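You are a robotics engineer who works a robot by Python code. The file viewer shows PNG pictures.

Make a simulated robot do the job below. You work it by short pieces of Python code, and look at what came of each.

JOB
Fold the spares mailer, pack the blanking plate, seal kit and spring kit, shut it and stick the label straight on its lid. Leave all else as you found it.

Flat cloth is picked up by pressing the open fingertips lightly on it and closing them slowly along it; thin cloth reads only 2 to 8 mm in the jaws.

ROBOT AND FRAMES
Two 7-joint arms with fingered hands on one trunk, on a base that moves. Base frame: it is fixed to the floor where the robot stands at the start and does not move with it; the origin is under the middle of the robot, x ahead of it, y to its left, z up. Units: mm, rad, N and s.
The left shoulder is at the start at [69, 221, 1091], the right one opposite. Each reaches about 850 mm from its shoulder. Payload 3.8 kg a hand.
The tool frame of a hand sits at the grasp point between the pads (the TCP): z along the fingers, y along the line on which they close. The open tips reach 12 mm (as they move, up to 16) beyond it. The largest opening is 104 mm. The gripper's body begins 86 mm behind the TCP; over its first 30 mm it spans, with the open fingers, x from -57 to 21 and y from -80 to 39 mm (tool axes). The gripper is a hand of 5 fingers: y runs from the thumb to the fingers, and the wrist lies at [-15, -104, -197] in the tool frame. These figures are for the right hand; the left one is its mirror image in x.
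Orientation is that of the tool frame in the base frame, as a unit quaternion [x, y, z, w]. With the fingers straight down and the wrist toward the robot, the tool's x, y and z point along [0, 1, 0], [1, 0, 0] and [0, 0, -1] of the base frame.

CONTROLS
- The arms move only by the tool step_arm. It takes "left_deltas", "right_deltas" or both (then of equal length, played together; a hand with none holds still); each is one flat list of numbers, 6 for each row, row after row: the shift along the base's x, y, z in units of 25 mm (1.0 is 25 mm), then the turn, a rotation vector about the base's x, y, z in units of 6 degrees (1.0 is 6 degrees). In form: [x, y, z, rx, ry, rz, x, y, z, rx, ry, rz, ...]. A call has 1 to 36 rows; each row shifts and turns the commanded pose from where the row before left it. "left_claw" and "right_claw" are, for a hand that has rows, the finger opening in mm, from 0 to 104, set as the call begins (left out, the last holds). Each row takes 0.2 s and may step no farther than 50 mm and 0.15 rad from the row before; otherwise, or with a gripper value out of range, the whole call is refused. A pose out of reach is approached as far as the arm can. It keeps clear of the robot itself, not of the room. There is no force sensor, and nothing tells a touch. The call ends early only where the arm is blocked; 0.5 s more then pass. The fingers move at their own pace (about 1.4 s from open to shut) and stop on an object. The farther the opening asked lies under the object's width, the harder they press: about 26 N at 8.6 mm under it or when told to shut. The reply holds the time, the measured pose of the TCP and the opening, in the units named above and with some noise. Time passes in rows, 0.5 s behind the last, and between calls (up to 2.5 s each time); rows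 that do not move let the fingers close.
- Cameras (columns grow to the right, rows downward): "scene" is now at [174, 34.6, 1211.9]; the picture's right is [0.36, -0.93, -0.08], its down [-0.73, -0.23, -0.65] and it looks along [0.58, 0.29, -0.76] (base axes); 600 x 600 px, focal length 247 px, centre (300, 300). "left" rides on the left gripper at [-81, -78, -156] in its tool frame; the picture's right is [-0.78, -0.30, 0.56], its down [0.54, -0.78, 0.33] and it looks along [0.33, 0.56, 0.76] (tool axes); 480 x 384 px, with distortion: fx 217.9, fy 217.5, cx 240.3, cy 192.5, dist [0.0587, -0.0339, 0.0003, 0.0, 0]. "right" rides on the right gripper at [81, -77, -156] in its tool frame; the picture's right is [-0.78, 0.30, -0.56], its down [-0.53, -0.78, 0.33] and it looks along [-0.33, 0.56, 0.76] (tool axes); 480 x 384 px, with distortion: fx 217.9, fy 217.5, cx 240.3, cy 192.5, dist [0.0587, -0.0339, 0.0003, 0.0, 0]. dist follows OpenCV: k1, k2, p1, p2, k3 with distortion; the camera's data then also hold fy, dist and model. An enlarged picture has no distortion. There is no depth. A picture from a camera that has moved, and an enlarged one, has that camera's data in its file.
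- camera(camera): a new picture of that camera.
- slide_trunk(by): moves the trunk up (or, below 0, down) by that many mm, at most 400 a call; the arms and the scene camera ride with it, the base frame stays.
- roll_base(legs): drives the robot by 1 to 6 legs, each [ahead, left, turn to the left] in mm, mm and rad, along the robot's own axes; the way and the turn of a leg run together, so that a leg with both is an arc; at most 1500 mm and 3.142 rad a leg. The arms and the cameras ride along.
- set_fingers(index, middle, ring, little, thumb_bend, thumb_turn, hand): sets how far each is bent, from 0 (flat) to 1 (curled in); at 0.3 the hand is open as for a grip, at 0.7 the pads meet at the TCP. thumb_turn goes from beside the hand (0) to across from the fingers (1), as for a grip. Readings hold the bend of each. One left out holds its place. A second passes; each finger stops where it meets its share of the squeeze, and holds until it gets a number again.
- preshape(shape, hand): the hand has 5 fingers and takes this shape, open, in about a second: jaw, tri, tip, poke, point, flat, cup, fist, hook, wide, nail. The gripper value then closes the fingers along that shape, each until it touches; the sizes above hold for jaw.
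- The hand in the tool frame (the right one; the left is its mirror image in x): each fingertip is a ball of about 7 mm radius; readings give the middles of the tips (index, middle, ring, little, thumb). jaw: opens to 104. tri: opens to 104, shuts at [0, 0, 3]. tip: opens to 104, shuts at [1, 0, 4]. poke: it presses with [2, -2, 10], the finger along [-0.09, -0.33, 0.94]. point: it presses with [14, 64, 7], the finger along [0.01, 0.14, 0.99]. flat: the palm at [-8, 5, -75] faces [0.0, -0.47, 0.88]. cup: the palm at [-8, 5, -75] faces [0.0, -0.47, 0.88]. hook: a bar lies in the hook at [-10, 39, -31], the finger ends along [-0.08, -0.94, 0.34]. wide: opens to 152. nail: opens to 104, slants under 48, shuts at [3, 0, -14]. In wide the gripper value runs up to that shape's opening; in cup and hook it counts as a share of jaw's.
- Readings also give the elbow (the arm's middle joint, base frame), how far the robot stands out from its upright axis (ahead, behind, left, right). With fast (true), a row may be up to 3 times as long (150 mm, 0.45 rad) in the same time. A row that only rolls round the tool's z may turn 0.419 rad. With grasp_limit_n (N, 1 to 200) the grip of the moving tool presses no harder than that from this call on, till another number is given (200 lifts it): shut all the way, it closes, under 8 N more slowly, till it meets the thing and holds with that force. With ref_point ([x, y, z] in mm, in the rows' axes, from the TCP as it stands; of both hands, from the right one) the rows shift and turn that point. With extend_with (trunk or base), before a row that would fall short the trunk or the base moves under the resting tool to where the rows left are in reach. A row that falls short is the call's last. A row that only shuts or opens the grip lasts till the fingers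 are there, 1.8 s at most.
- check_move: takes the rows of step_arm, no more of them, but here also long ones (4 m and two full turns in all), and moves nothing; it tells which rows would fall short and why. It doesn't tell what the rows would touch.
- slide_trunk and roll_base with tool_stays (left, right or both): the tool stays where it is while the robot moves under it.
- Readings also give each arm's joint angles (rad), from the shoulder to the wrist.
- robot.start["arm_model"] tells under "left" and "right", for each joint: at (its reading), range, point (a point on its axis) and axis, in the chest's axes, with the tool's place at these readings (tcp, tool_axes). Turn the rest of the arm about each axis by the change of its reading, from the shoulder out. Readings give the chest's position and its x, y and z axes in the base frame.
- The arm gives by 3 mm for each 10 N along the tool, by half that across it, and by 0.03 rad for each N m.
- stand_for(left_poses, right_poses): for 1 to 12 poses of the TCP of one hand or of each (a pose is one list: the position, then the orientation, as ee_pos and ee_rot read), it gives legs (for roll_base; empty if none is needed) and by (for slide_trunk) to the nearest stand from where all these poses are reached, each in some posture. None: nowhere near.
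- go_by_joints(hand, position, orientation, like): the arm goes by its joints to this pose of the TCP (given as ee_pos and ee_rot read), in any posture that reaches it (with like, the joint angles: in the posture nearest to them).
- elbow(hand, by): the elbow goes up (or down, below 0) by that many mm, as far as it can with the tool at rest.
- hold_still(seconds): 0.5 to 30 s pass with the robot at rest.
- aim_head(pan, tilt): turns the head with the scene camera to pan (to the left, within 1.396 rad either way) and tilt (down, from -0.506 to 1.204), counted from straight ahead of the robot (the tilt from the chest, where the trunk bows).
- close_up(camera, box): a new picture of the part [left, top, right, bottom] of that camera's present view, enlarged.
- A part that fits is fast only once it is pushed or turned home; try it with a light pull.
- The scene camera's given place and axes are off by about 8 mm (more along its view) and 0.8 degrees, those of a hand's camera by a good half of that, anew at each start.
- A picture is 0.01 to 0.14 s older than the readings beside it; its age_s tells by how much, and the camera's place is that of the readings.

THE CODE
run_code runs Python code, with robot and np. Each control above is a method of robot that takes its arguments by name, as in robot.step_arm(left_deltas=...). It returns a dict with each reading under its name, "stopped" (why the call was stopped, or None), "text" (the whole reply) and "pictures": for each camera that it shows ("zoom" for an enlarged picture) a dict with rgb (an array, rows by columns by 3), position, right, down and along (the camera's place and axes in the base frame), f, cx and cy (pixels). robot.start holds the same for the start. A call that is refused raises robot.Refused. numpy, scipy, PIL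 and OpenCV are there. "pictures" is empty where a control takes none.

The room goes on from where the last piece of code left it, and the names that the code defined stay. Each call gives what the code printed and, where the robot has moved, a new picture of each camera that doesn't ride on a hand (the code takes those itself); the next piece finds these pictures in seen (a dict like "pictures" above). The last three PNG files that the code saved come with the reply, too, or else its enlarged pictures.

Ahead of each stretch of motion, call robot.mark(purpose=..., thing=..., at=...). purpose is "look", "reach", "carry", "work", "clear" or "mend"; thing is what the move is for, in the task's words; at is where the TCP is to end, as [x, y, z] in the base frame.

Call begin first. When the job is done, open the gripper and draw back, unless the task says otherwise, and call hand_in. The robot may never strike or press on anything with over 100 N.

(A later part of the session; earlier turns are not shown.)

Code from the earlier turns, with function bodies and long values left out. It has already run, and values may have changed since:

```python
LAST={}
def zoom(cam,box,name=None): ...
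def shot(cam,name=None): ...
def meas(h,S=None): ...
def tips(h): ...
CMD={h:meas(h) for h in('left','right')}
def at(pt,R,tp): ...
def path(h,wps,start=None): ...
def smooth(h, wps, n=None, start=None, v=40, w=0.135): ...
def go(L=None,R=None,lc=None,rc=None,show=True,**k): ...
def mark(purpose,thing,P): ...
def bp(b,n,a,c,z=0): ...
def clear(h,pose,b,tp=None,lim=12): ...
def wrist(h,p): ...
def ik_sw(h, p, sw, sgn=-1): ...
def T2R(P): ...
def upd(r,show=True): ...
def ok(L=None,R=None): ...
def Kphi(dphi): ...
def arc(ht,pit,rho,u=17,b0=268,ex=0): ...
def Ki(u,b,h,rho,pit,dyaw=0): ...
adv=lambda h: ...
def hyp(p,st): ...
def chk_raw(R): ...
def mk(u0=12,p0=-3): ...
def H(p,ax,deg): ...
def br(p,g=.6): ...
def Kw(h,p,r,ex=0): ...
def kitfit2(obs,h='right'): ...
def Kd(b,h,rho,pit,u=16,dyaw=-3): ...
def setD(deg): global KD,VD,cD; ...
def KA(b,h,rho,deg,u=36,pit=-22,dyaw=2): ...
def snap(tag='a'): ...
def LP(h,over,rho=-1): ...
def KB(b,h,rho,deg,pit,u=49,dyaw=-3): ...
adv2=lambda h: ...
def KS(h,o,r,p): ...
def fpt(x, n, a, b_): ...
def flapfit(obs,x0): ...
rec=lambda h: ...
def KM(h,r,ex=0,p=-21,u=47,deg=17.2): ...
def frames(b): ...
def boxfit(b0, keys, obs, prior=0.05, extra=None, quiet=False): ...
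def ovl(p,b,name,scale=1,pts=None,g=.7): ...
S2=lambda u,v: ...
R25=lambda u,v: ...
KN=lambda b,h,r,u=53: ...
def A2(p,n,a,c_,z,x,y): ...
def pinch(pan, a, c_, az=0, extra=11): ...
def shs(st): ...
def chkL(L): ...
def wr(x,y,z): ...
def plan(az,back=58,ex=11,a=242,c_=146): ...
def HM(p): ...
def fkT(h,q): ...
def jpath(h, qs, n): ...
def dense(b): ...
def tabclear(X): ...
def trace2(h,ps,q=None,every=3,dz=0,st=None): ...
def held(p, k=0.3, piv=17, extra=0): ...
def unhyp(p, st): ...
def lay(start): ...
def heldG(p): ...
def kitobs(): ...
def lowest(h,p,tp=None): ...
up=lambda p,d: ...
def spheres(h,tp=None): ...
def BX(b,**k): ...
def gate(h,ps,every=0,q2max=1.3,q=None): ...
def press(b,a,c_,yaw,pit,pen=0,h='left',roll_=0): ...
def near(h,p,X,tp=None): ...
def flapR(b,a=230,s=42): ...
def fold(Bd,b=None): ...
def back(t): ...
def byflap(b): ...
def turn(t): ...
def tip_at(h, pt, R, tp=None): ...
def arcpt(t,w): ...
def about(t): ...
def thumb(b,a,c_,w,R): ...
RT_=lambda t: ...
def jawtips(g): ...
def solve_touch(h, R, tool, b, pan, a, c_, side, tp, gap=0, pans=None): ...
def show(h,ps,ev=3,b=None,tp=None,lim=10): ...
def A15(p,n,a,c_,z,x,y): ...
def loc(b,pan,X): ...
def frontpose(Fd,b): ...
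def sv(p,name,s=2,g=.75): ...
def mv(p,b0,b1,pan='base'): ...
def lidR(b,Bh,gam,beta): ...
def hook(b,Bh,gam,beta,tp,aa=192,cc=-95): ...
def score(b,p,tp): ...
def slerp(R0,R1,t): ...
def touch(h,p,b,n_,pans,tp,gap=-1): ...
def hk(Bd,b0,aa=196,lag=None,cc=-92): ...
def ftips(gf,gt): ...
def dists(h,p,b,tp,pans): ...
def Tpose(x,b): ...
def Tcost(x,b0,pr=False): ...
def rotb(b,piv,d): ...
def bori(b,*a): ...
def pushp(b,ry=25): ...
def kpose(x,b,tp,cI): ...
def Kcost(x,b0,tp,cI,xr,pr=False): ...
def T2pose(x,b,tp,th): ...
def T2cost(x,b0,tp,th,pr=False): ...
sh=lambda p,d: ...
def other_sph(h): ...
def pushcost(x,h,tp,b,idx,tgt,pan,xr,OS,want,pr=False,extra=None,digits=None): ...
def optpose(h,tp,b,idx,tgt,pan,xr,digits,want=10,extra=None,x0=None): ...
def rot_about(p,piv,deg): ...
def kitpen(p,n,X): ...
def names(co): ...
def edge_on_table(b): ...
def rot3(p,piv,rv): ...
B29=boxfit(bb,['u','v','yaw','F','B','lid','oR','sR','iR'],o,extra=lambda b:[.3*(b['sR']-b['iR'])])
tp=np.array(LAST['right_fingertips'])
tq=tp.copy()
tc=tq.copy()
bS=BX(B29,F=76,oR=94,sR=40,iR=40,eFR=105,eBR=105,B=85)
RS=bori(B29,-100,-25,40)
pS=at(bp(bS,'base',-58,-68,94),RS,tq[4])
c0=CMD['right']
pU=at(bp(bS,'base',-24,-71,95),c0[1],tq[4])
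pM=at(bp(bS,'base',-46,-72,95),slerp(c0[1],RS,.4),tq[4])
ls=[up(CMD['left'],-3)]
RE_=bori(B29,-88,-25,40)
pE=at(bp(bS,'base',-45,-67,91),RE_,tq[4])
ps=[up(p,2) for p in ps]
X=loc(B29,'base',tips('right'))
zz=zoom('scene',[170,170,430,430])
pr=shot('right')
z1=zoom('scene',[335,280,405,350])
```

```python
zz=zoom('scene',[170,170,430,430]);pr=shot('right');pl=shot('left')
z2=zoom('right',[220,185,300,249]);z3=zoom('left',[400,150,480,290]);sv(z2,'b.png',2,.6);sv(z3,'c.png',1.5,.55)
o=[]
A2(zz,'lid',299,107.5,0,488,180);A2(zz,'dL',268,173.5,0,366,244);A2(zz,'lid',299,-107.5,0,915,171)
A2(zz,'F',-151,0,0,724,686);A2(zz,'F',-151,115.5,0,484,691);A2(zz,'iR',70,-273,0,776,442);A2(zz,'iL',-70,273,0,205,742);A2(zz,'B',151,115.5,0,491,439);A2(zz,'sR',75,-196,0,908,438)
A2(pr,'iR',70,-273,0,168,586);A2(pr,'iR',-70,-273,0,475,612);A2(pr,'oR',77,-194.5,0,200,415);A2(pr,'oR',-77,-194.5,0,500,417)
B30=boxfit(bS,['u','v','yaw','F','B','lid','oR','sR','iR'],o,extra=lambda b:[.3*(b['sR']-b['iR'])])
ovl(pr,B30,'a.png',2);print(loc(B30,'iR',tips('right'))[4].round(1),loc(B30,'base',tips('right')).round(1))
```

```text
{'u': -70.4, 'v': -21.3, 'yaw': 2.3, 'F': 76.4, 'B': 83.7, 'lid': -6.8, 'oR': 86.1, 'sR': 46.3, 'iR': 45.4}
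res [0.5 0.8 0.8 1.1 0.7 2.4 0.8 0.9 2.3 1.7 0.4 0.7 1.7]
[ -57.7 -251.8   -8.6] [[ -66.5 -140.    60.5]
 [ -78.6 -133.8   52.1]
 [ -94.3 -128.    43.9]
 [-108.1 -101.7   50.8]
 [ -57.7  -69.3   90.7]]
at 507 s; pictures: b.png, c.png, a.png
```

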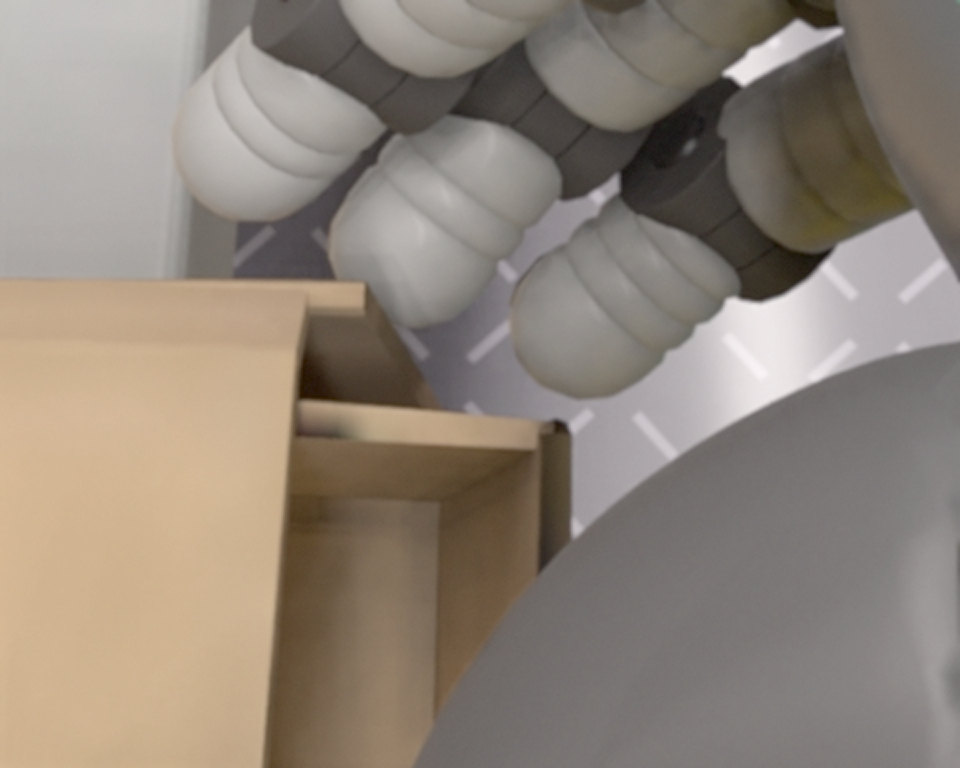

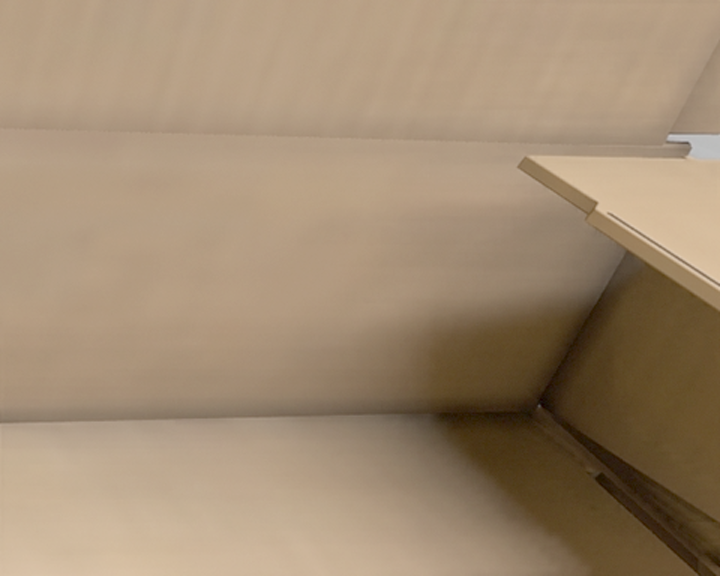

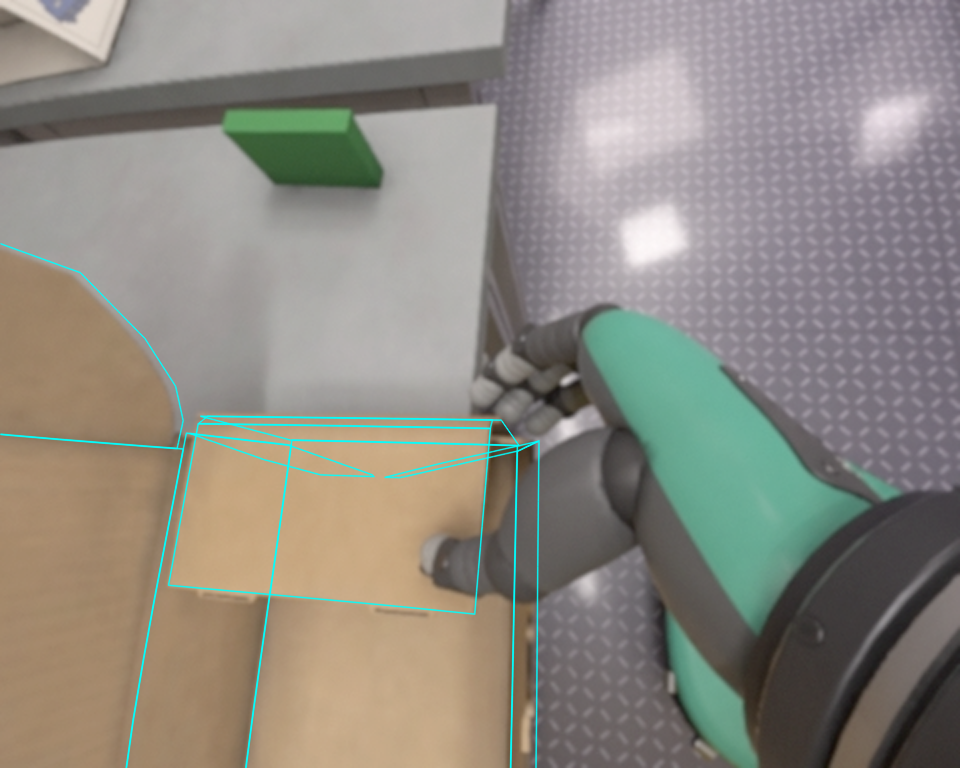

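```python
tp=np.array(LAST['right_fingertips']);tc=tp.copy();tc[3]=[-42.5,3,-15.5]
err=meas('right')[0]-CMD['right'][0]
RE_=bori(B30,-88,-25,40);pE=at(bp(B30,'base',-45,-70,91)-err,RE_,tp[4])
ps=path('right',[(pE[0],RE_,5)])
for p in ps:
    p=(p[0]+err,p[1]);X=loc(B30,'base',tc@p[1].T+p[0]);Fv=max(76,90-np.degrees(np.arctan2(-76-8.7-X[3,0],X[3,2])))
    print(X[1:4].round().tolist(),round(Fv),clear('right',p,BX(B30,F=Fv,eFR=88,eBR=88),tc,6))
ok(None,ps)
mark('work','front wall of the mailer: press it upright',pE[0])
go(None,ps)
zz=zoom('scene',[170,170,430,430]);pr=shot('right');z2=zoom('right',[220,185,320,265])
ovl(zz,BX(B30,F=88),'a.png',2,tips('right'));sv(z2,'b.png',1.5);ovl(pr,BX(B30,F=88),'c.png',2);print(LAST['left_bend'],LAST['right_bend'],loc(B30,'base',tips('right')).round(1),np.round(LAST['right_fingertips']))
```

```text
[[-72.0, -135.0, 52.0], [-88.0, -130.0, 44.0], [-104.0, -96.0, 61.0]] 76 {'F': ('littletip', 4.0), 'eFR': ('ringtip', 5.7), 'oR': ('middletip', 3.6), 'iR': ('thumbtip', 0.3)}
[[-67.0, -135.0, 52.0], [-83.0, -131.0, 44.0], [-100.0, -98.0, 61.0]] 76 {'F': ('littletip', 0.2), 'oR': ('ringtip', 2.5), 'iR': ('thumbtip', 0.3)}
[[-61.0, -136.0, 52.0], [-78.0, -132.0, 44.0], [-96.0, -100.0, 61.0]] 79 {'F': ('littletip', 0.0), 'eFR': ('little', 5.8), 'oR': ('ringtip', 2.0), 'iR': ('thumbtip', 0.3)}
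[[-56.0, -137.0, 52.0], [-72.0, -134.0, 44.0], [-92.0, -102.0, 61.0]] 83 {'F': ('littletip', 0.1), 'eFR': ('little', 4.5), 'oR': ('ringtip', 3.3), 'iR': ('thumbtip', 0.3)}
[[-50.0, -137.0, 52.0], [-67.0, -135.0, 43.0], [-88.0, -104.0, 61.0]] 87 {'F': ('littletip', 0.2), 'eFR': ('little', 3.4), 'oR': ('ringtip', 4.6), 'iR': ('thumbtip', 0.3)}
check 5 rows: every row is in reach
right fingertips at the last pose, as now bent (base frame): [[622.0, -225.0, 913.0], [608.0, -226.0, 903.0], [593.0, -230.0, 895.0], [566.0, -216.0, 902.0], [590.0, -161.0, 941.0]]
t 508.6 stopped None
  left [-0.  93.8 24.9] [ 16.   16.5 -47.3] err [ 4.1 -0.2 10.9] grip 59.6 elbow [-474.  335.  147.] q [ 28  33 -50 148  28 -33  98]
  right [-112.1 -130.6   78.2] [-86.9 -24.2  39.8] err [ 0.4 -0.4 -3.8] grip 61.8 elbow [-521. -251.  131.] q [  12   25  -42  207  -24 -164  228]
[0.65, 0.69, 0.48, 0.81, 0.38, 0.97] [0.46, 0.47, 0.46, 0.74, 0.47, 1.0] [[ -38.3 -141.8   61.2]
 [ -51.4 -138.4   52.8]
 [ -68.  -136.    44.5]
 [ -87.6 -104.4   64.8]
 [ -44.5  -72.1   90. ]] [[  5.  38.   5.]
 [-11.  38.   3.]
 [-29.  39.  -1.]
 [-40.   2. -17.]
 [ -0. -38.   3.]]
at 509 s; pictures: scene, a.png, b.png, c.png
```

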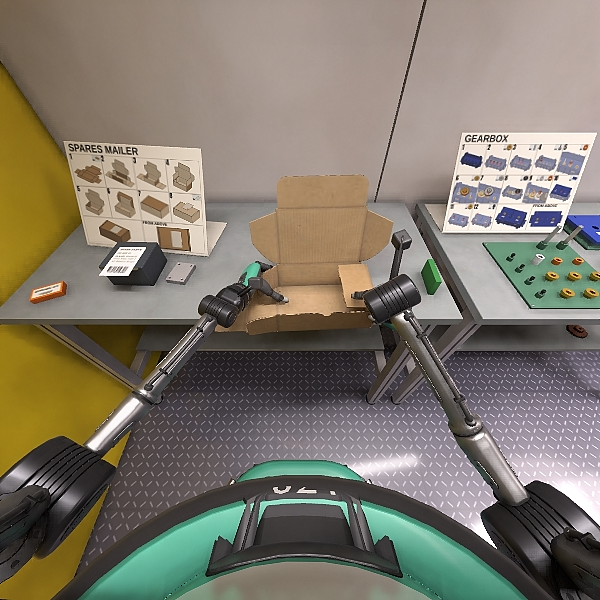

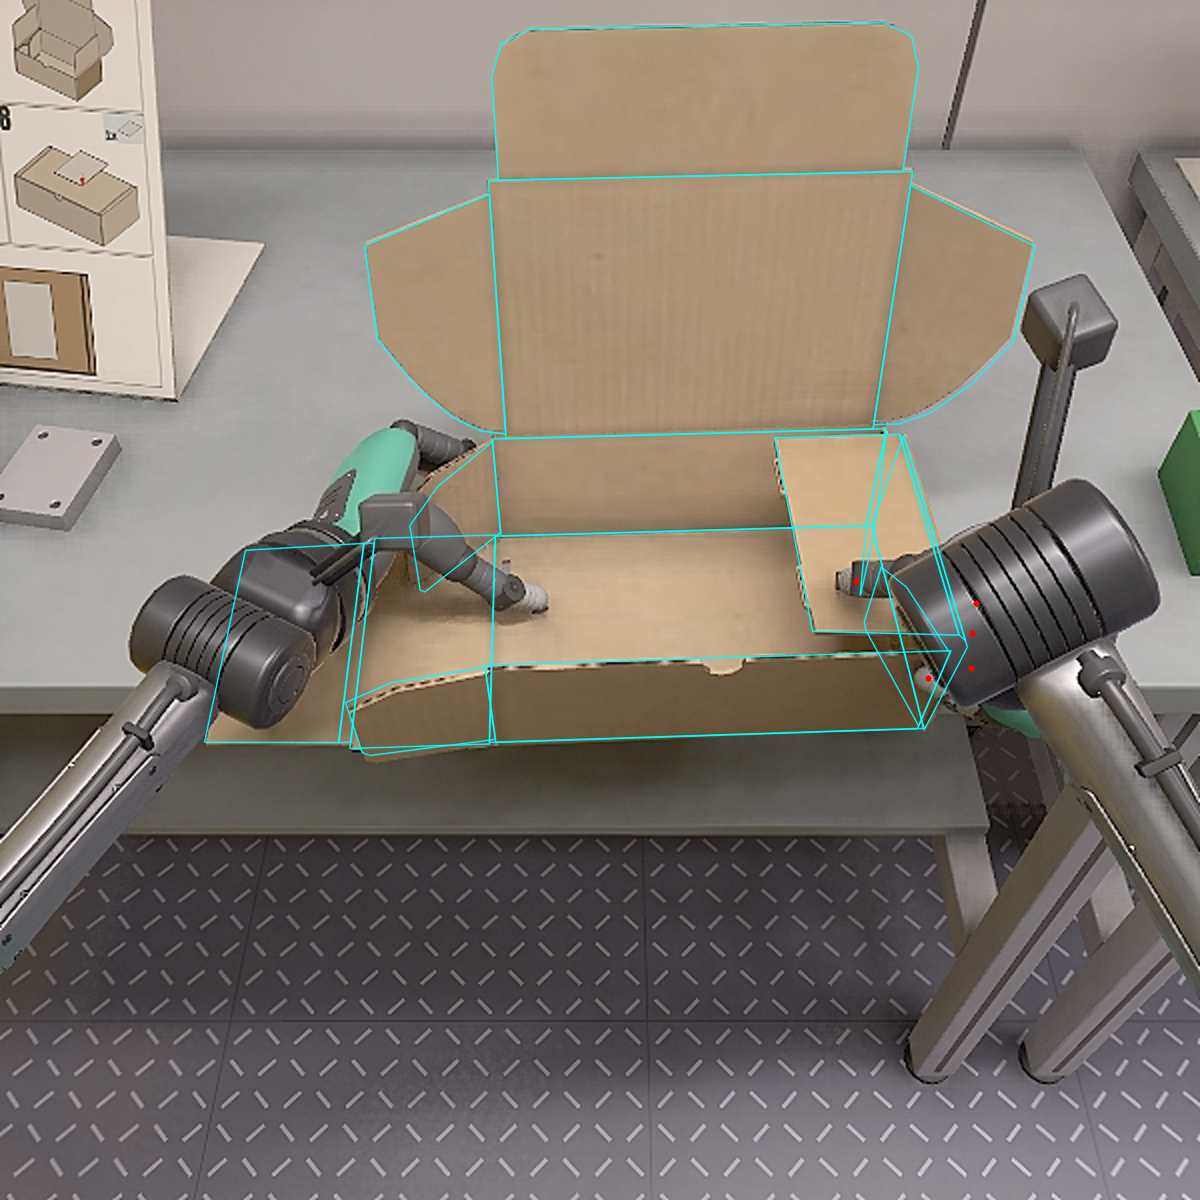

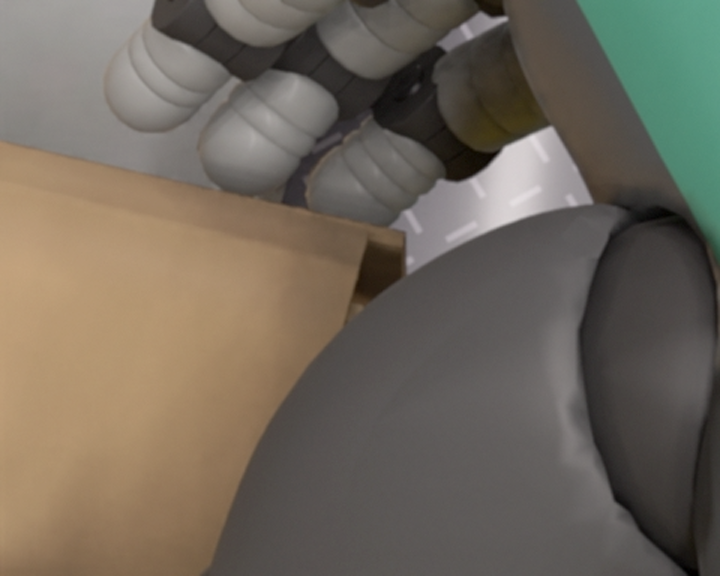

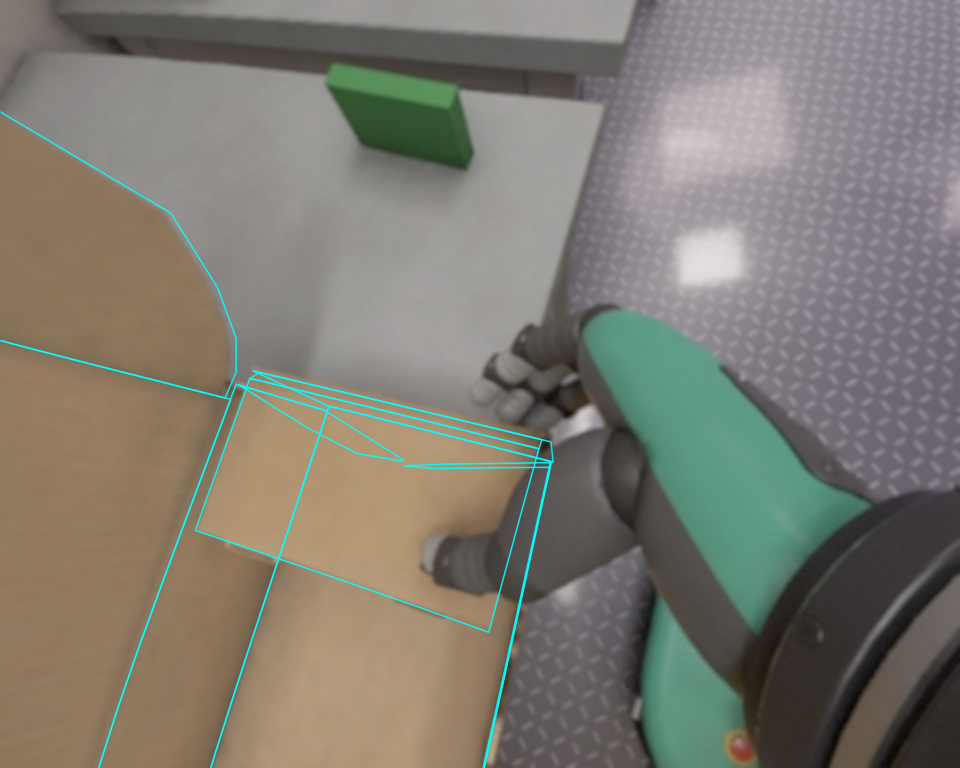

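```python
B31=BX(B30,F=88,eFR=88,eBR=88)
tp=np.array(LAST['right_fingertips']);err=meas('right')[0]-CMD['right'][0]
def solve_roll(b,X,side='R'):
    from scipy.optimize import brentq
    f_=lambda s:loc(BX(b,**{'s'+side:s,'i'+side:s}),'i'+side,X)[0,2]+8.8
    s=brentq(f_,5,100);return BX(b,**{'s'+side:s,'i'+side:s})
for ypr_,th in [((-87,-22,40),(-44,-67,57)),((-87,-16,36),(-42,-65,57)),((-87,-12,36),(-42,-63,57))]:
    R=bori(B31,*ypr_);p=at(bp(B31,'base',*th),R,tp[4]);b=solve_roll(BX(B31,oR=89),bp(B31,'base',*th))
    print(ypr_,round(b['sR']*2+89),loc(b,'iR',bp(B31,'base',*th)).round(),loc(b,'base',tp@R.T+p[0]).round().astype(int).tolist(),clear('right',p,b,tp,10))
```

```text
(-87, -22, 40) 214 [[ -44. -253.   -9.]] [[-35, -138, 31], [-48, -135, 22], [-65, -133, 14], [-86, -102, 33], [-44, -67, 57]] {'F': ('littletip', 0.1), 'eFR': ('little', 4.1), 'oR': ('ringtip', 5.6), 'iR': ('thumbtip', 0.1)}
(-87, -16, 36) 213 [[ -42. -254.   -9.]] [[-33, -138, 38], [-47, -136, 30], [-64, -136, 23], [-84, -103, 39], [-42, -65, 57]] {'F': ('littletip', -1.7), 'eFR': ('little', 1.8), 'oR': ('little', 3.9), 'iR': ('thumbtip', 0.1)}
(-87, -12, 36) 212 [[ -42. -256.   -9.]] [[-33, -137, 43], [-47, -136, 35], [-64, -136, 28], [-84, -102, 42], [-42, -63, 57]] {'F': ('littletip', -1.8), 'eFR': ('little', 2.1), 'oR': ('little', 4.0), 'iR': ('thumbtip', 0.1)}
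at 509 s; pictures: none, as the robot has not moved
```

```python
R=bori(B31,-87,-16,36);pA=at(bp(B31,'base',-44,-64,57)-err+[0,0,-1],R,tp[4])
pm=at(bp(B31,'base',-44.3,-66,74)-err,slerp(CMD['right'][1],R,.5),tp[4])
ps=smooth('right',[pm,pA],n=6);gate('right',ps,0);ok(None,ps)
mark('work','right inner wall of the mailer: roll it over the ears',pA[0])
go(None,ps)
bA=solve_roll(BX(B31,oR=88),tips('right')[4])
zz=zoom('scene',[170,170,430,430]);pr=shot('right');pl=shot('left')
ovl(zz,bA,'a.png',2,tips('right'));sv(pl,'b.png',2);ovl(pr,bA,'c.png',2);print(bA['sR'],LAST['left_bend'],LAST['right_bend'],loc(B30,'base',tips('right')).round(1))
```

```text
right end q [  17.   26.  -51.  197.  -31. -166.  224.] bad []
check 6 rows: every row is in reach
right fingertips at the last pose, as now bent (base frame): [[623.0, -220.0, 889.0], [609.0, -223.0, 880.0], [594.0, -228.0, 873.0], [563.0, -205.0, 889.0], [589.0, -154.0, 906.0]]
t 510.1 stopped None
  left [-0.2 93.8 24.9] [ 16.   16.5 -47.3] err [ 3.8 -0.2 10.9] grip 59.0 elbow [-474.  335.  147.] q [ 28  33 -50 148  28 -33  98]
  right [-108.7 -123.4   50.3] [-85.9 -15.   36. ] err [ 2.   0.2 -3. ] grip 62.1 elbow [-505. -244.  134.] q [  17   24  -52  195  -34 -166  225]
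61.11800330429274 [0.65, 0.69, 0.48, 0.81, 0.38, 0.97] [0.46, 0.47, 0.46, 0.72, 0.47, 0.99] [[ -34.  -136.6   38.5]
 [ -47.7 -135.    30.5]
 [ -64.8 -134.6   23. ]
 [ -84.2 -102.5   36.6]
 [ -41.   -62.4   57.7]]
at 510 s; pictures: scene, a.png, b.png, c.png
```

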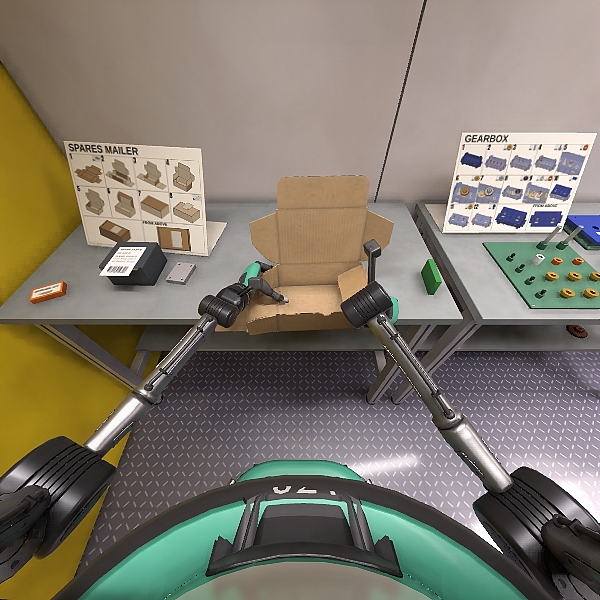

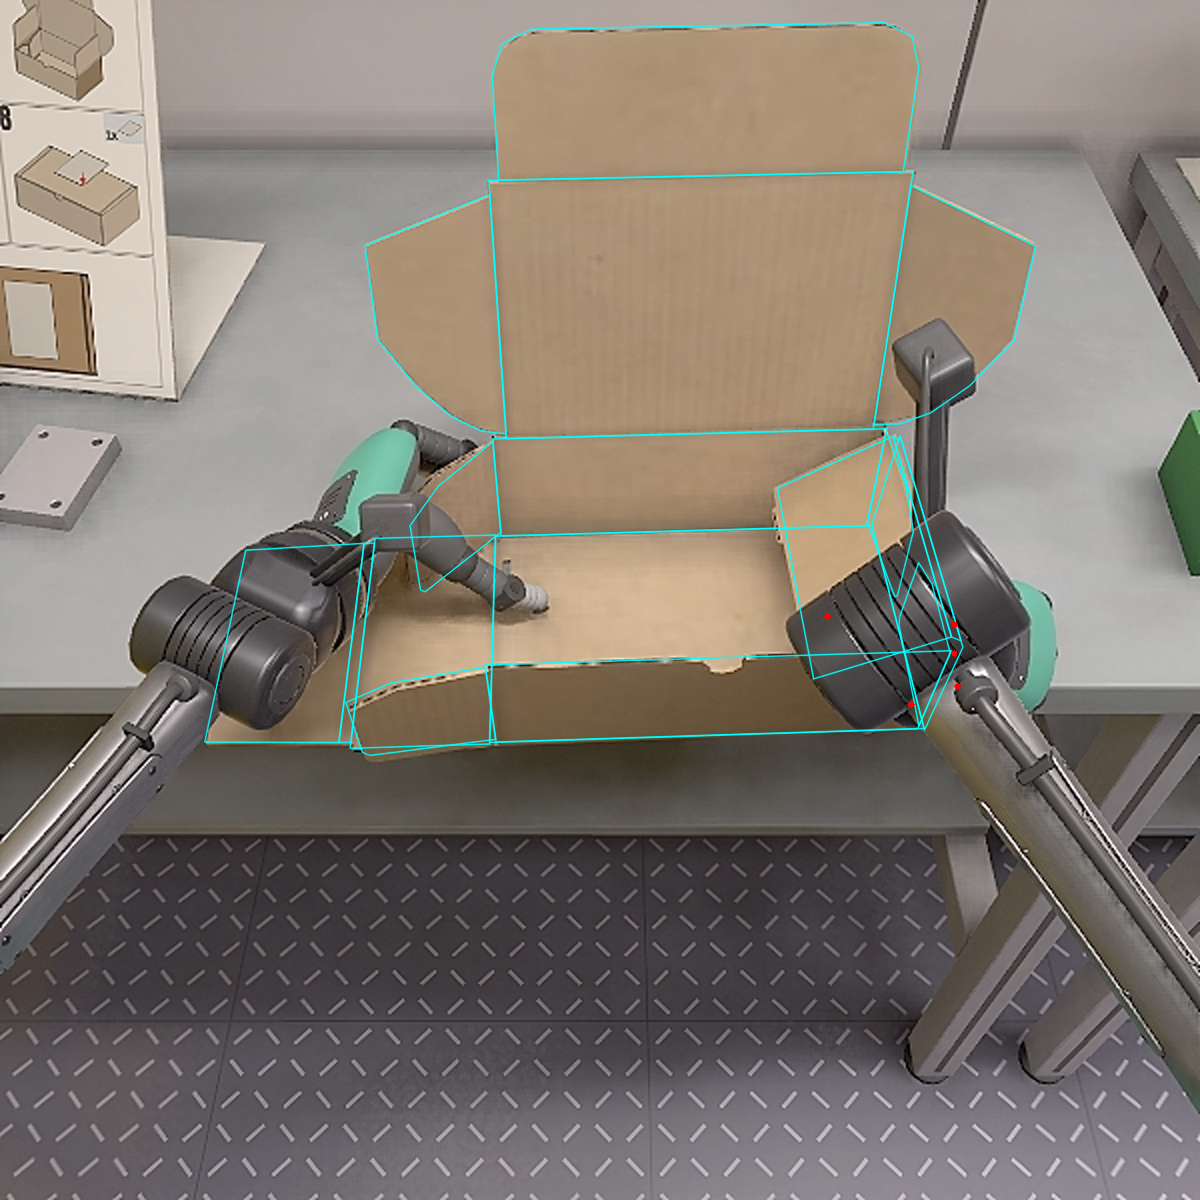

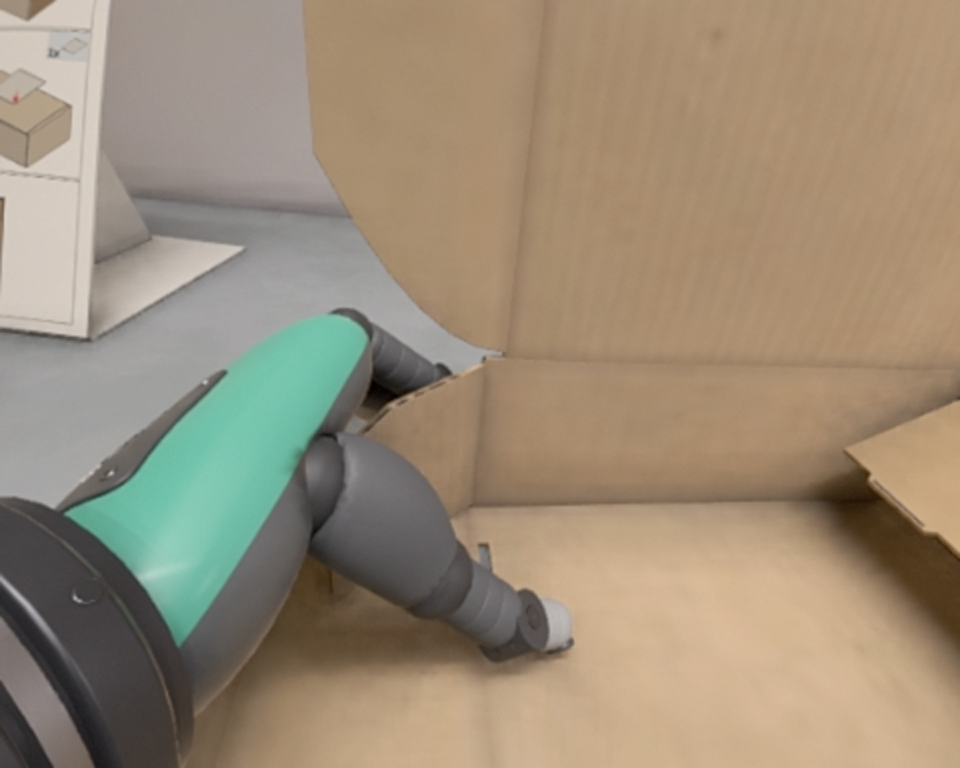

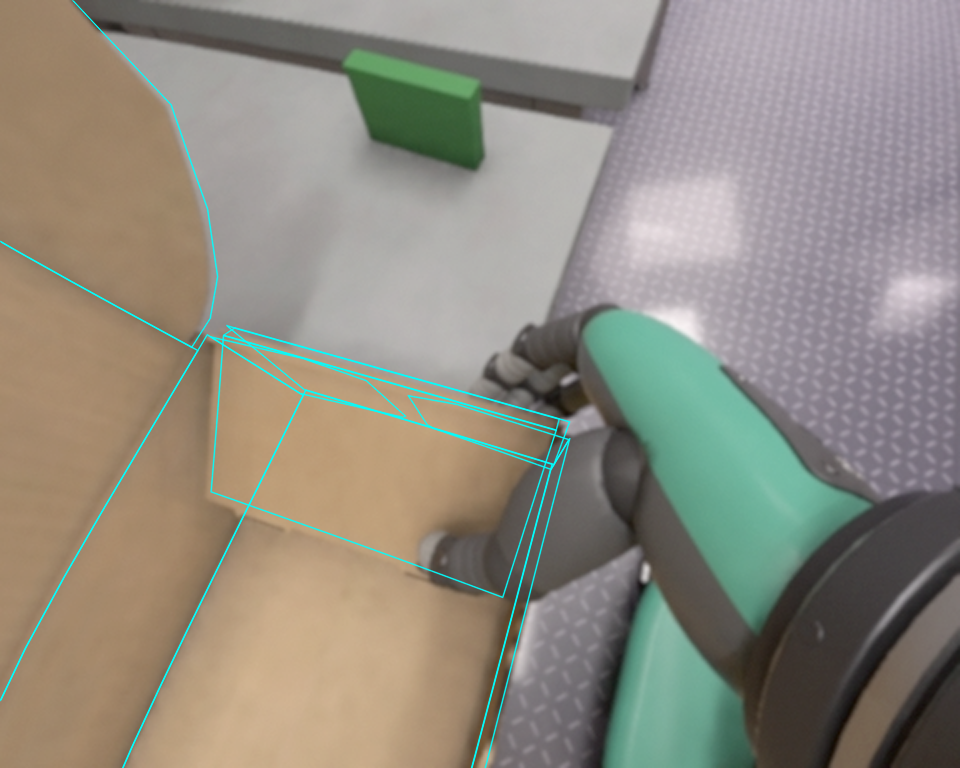

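```python
tp=np.array(LAST['right_fingertips']);err=meas('right')[0]-CMD['right'][0];print(tp.round(1))
R=bori(B31,-87,-4,28);pB=at(bp(B31,'base',-40,-71,41),R,tp[4])
X=loc(B31,'base',tp@R.T+pB[0]);pB=(pB[0]+frames(B31)['base'][:3,0]*(-85-X[3,0]),R)
b=solve_roll(BX(B31,oR=88),tp[4]@R.T+pB[0]);print(b['sR']*2+88,loc(b,'base',tp@R.T+pB[0]).round(),loc(b,'base',pB[0]).round(),clear('right',pB,b,tp,10))
tz=jawtips(10);tz[3]=[-37.5,-7,-21.5];tz[:3,1]=20;tz[4,1]=-6
print(loc(b,'base',tz@R.T+pB[0]).round(),clear('right',pB,BX(B31,oR=90,sR=90,iR=90),tz,10))
ps=path('right',[(pB[0]-err,R,4)]);gate('right',ps,0);ok(None,ps)
```

```text
[[  5.3  37.8   4.7]
 [-10.6  37.9   3.4]
 [-28.8  38.9  -0.6]
 [-40.9   3.8 -15.1]
 [  1.2 -39.    2.6]]
228.32721629004075 [[ -33. -147.   36.]
 [ -48. -148.   29.]
 [ -66. -149.   24.]
 [ -85. -116.   34.]
 [ -42.  -71.   41.]] [[ -42. -110.   40.]] {'F': ('littletip', -0.7), 'eFR': ('littletip', -0.7), 'oR': ('littletip', 0.7), 'iR': ('thumbtip', 0.1)}
[[ -34. -130.   38.]
 [ -49. -130.   30.]
 [ -65. -130.   26.]
 [ -86. -105.   42.]
 [ -41. -104.   38.]] {'F': ('littletip', -0.4), 'eFR': ('little', 1.3), 'oR': ('indextip', 2.1), 'iR': ('thumbtip', -0.1)}
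right end q [  27.   24.  -60.  185.  -41. -180.  212.] bad []
check 4 rows: every row is in reach
right fingertips at the last pose, as now bent (base frame): [[627.0, -230.0, 887.0], [613.0, -235.0, 879.0], [598.0, -242.0, 875.0], [567.0, -218.0, 884.0], [592.0, -161.0, 890.0]]
at 510 s; pictures: scene
```

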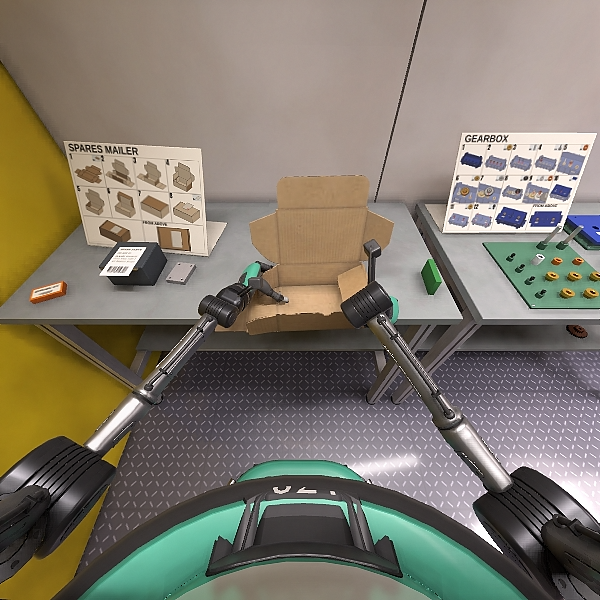

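```python
R=bori(B31,-90,-5,28);pB=at(bp(B31,'base',-40,-68,41),R,tp[4])
X=loc(B31,'base',tp@R.T+pB[0]);pB=(pB[0]+frames(B31)['base'][:3,0]*(-85.5-X[3,0]),R)
print(loc(B31,'base',tp@R.T+pB[0]).round(),loc(B31,'base',tz@R.T+pB[0]).round())
ps=path('right',[(pB[0]-err,R,4)]);ok(None,ps)
mark('work','right inner wall of the mailer: press it against the ears',pB[0])
go(None,ps,show=False);print(loc(B31,'base',tips('right')).round(1),meas('right')[0]-CMD['right'][0])
r=robot.set_fingers(hand='right',index=.68,middle=.68,ring=.66,little=.77,thumb_bend=.72);upd(r)
print(r['text'][:300])
bA=solve_roll(BX(B31,oR=89),tips('right')[4])
zz=zoom('scene',[170,170,430,430]);pr=shot('right');pl=shot('left')
ovl(zz,bA,'a.png',2,tips('right'));sv(pl,'b.png',2);ovl(pr,bA,'c.png',2);print(bA['sR'],LAST['left_bend'],LAST['right_bend'],loc(B30,'base',tips('right')).round(1))
```

```text
[[ -35. -145.   34.]
 [ -50. -144.   28.]
 [ -68. -145.   23.]
 [ -86. -110.   33.]
 [ -40.  -68.   41.]] [[ -35. -127.   37.]
 [ -50. -126.   29.]
 [ -66. -126.   25.]
 [ -86. -100.   41.]
 [ -41. -101.   37.]]
check 4 rows: every row is in reach
right fingertips at the last pose, as now bent (base frame): [[624.0, -228.0, 886.0], [610.0, -232.0, 878.0], [594.0, -239.0, 873.0], [565.0, -213.0, 883.0], [593.0, -157.0, 890.0]]
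[[ -36.5 -143.1   36.2]
 [ -51.1 -142.5   29.8]
 [ -69.  -142.9   24.7]
 [ -84.4 -109.    35.9]
 [ -39.2  -64.4   42.6]] [ 1.4  1.7 -1.7]
t 512.7 stopped None
  left [-0.2 93.2 24.2] [ 16.   16.6 -47.3] err [ 3.9 -0.8 10.2] grip 59.0 elbow [-472.  331.  149.] q [ 28  33 -50 147  28 -33  98]
  right [-110.6 -131.2   42.1] [-88.5  -3.7  28.2] err [-0.2 -1.1 -1.6] grip 42.7 elbow [-470. -236.  142.] q [  29   21  -62  181  -44 -183  218]
t: 512.7
left_ee_pos: [634.7, 51.8, 873.7]
left_ee_rot: [0.47, 0.777, -0.066, 0.413]
left_grip_width: 59.0
left_shape: fingers
left_bend: [0.65, 0.69, 0.48, 0.81, 0.38, 0.97]
left_fingertips: [[-5.5, 11.3, 5.2], [11.1, 7.7, 4.3], [30.5, 35.0, 1.5], [33.7, -15.3, -26.0], [-7.0, -63.1, -1.3]]
left_joi
70.29660402883682 [0.65, 0.69, 0.48, 0.81, 0.38, 0.97] [0.57, 0.57, 0.58, 0.77, 0.52, 0.99] [[ -35.9 -128.1   36.6]
 [ -50.9 -128.2   26.9]
 [ -68.6 -128.    23.5]
 [ -85.9 -103.3   43.8]
 [ -40.   -71.5   41.2]]
at 513 s; pictures: scene, a.png, b.png, c.png
```

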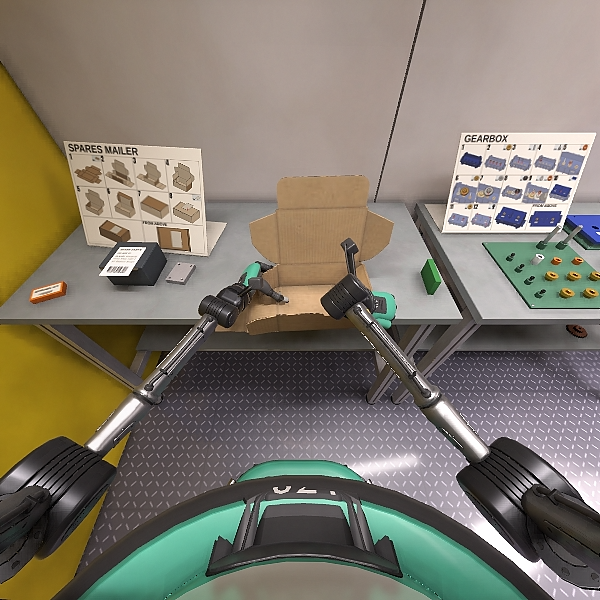

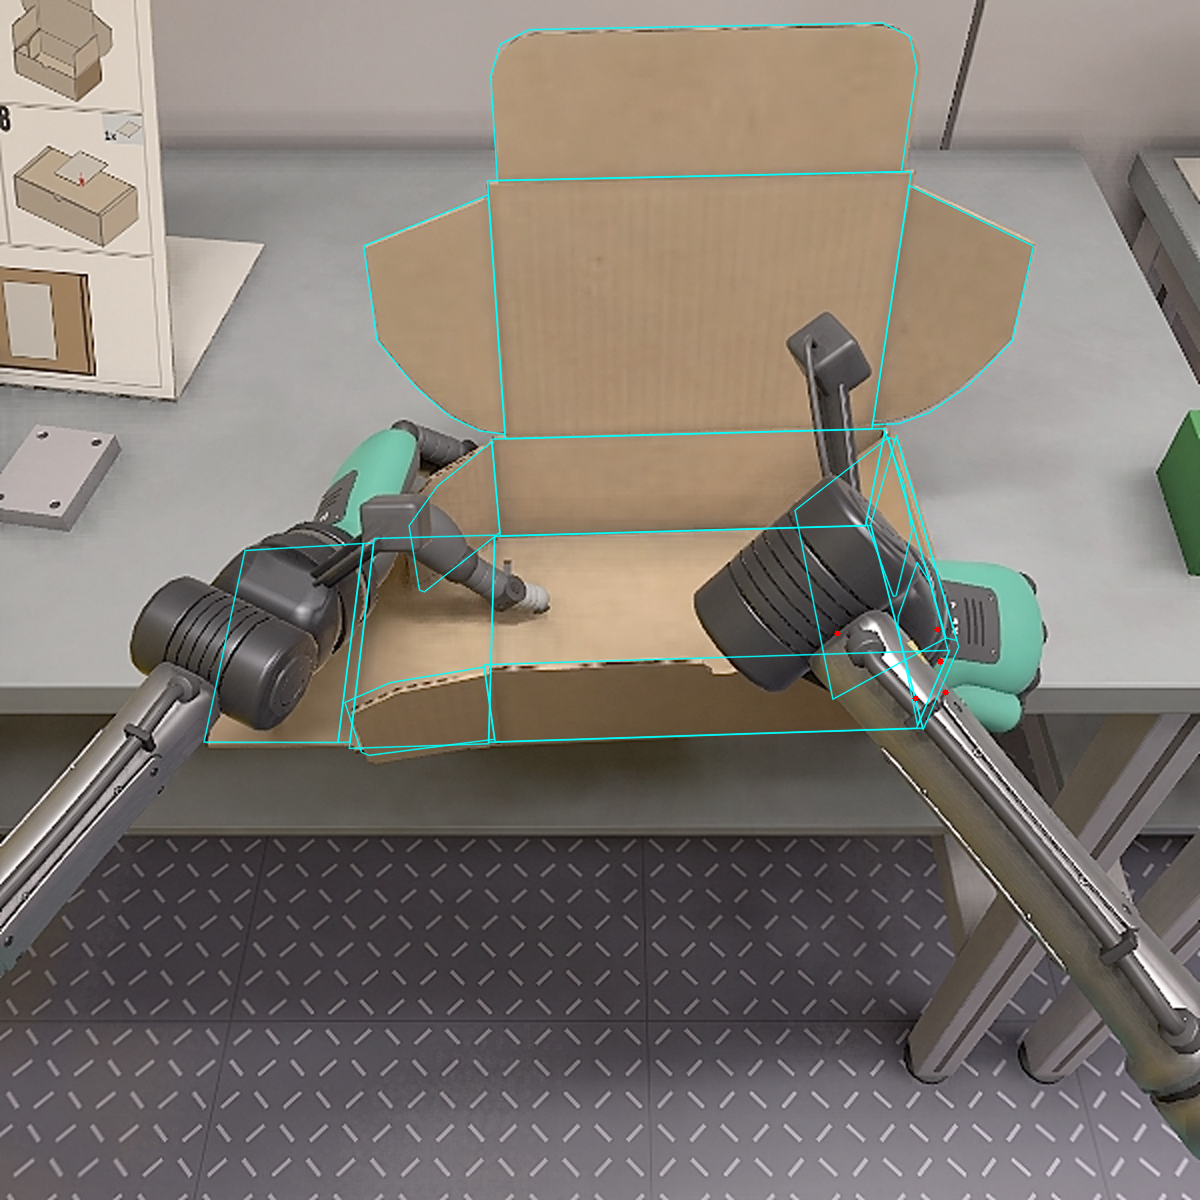

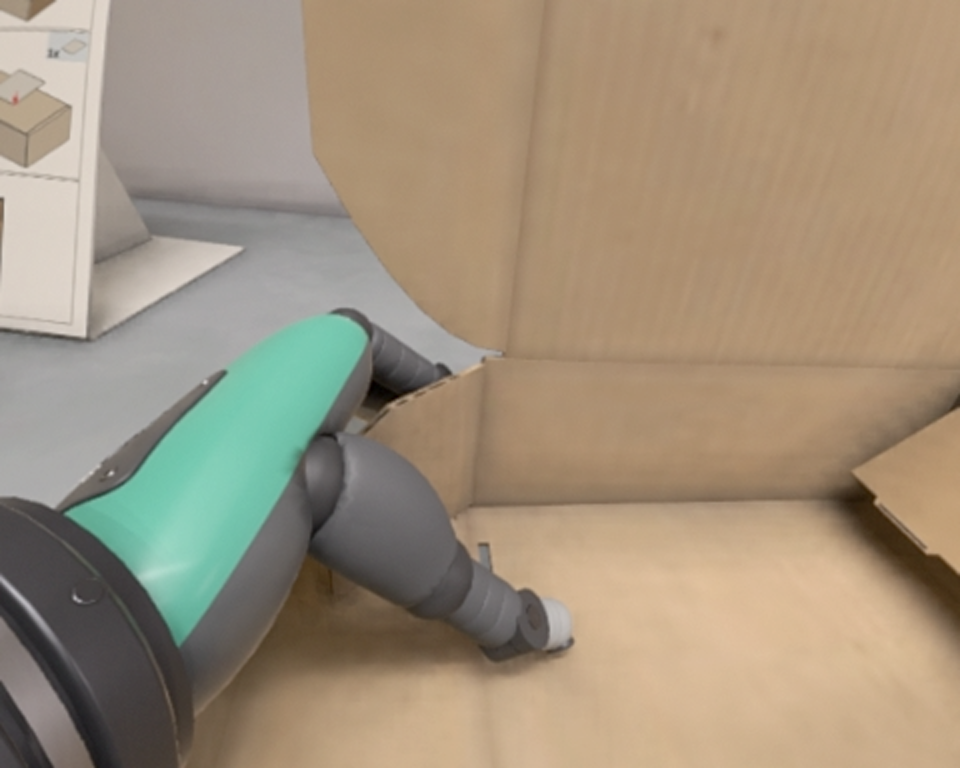

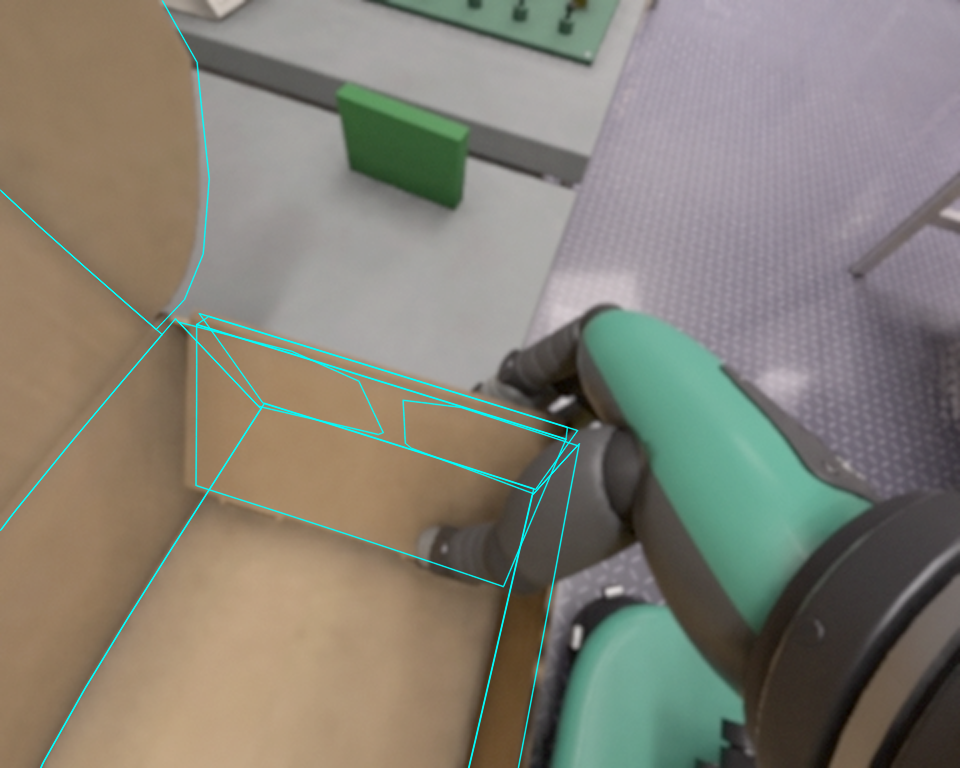

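```python
cdir=frames(B31)['base'][:3,1]
c0=CMD['right'];ps=path('right',[(c0[0]-cdir*6+[0,0,-1],c0[1],8)])
go(None,ps)
bA=solve_roll(BX(B31,oR=89),tips('right')[4])
zz=zoom('scene',[170,170,430,430]);pr=shot('right');pl=shot('left')
ovl(zz,bA,'a.png',2,tips('right'));sv(pl,'b.png',2);ovl(pr,bA,'c.png',2);print(bA['sR'],LAST['left_bend'],LAST['right_bend'],loc(B30,'base',tips('right')).round(1))
```

```text
t 514.7 stopped None
  left [-0.2 93.2 24.1] [ 16.2  16.6 -47.4] err [ 3.9 -0.8 10.1] grip 59.0 elbow [-476.  330.  149.] q [ 28  32 -50 147  27 -33  98]
  right [-109.2 -134.3   40.4] [-88.6  -4.1  28.1] err [ 1.   1.8 -2.3] grip 41.8 elbow [-475. -236.  144.] q [  28   22  -61  181  -43 -183  217]
71.84446852806626 [0.65, 0.69, 0.48, 0.81, 0.38, 0.97] [0.59, 0.58, 0.59, 0.77, 0.46, 0.99] [[ -35.2 -129.5   35.6]
 [ -51.4 -129.7   26. ]
 [ -67.4 -129.9   22.2]
 [ -84.7 -106.5   42.1]
 [ -38.6  -74.    39.4]]
at 515 s; pictures: scene, a.png, b.png, c.png
```

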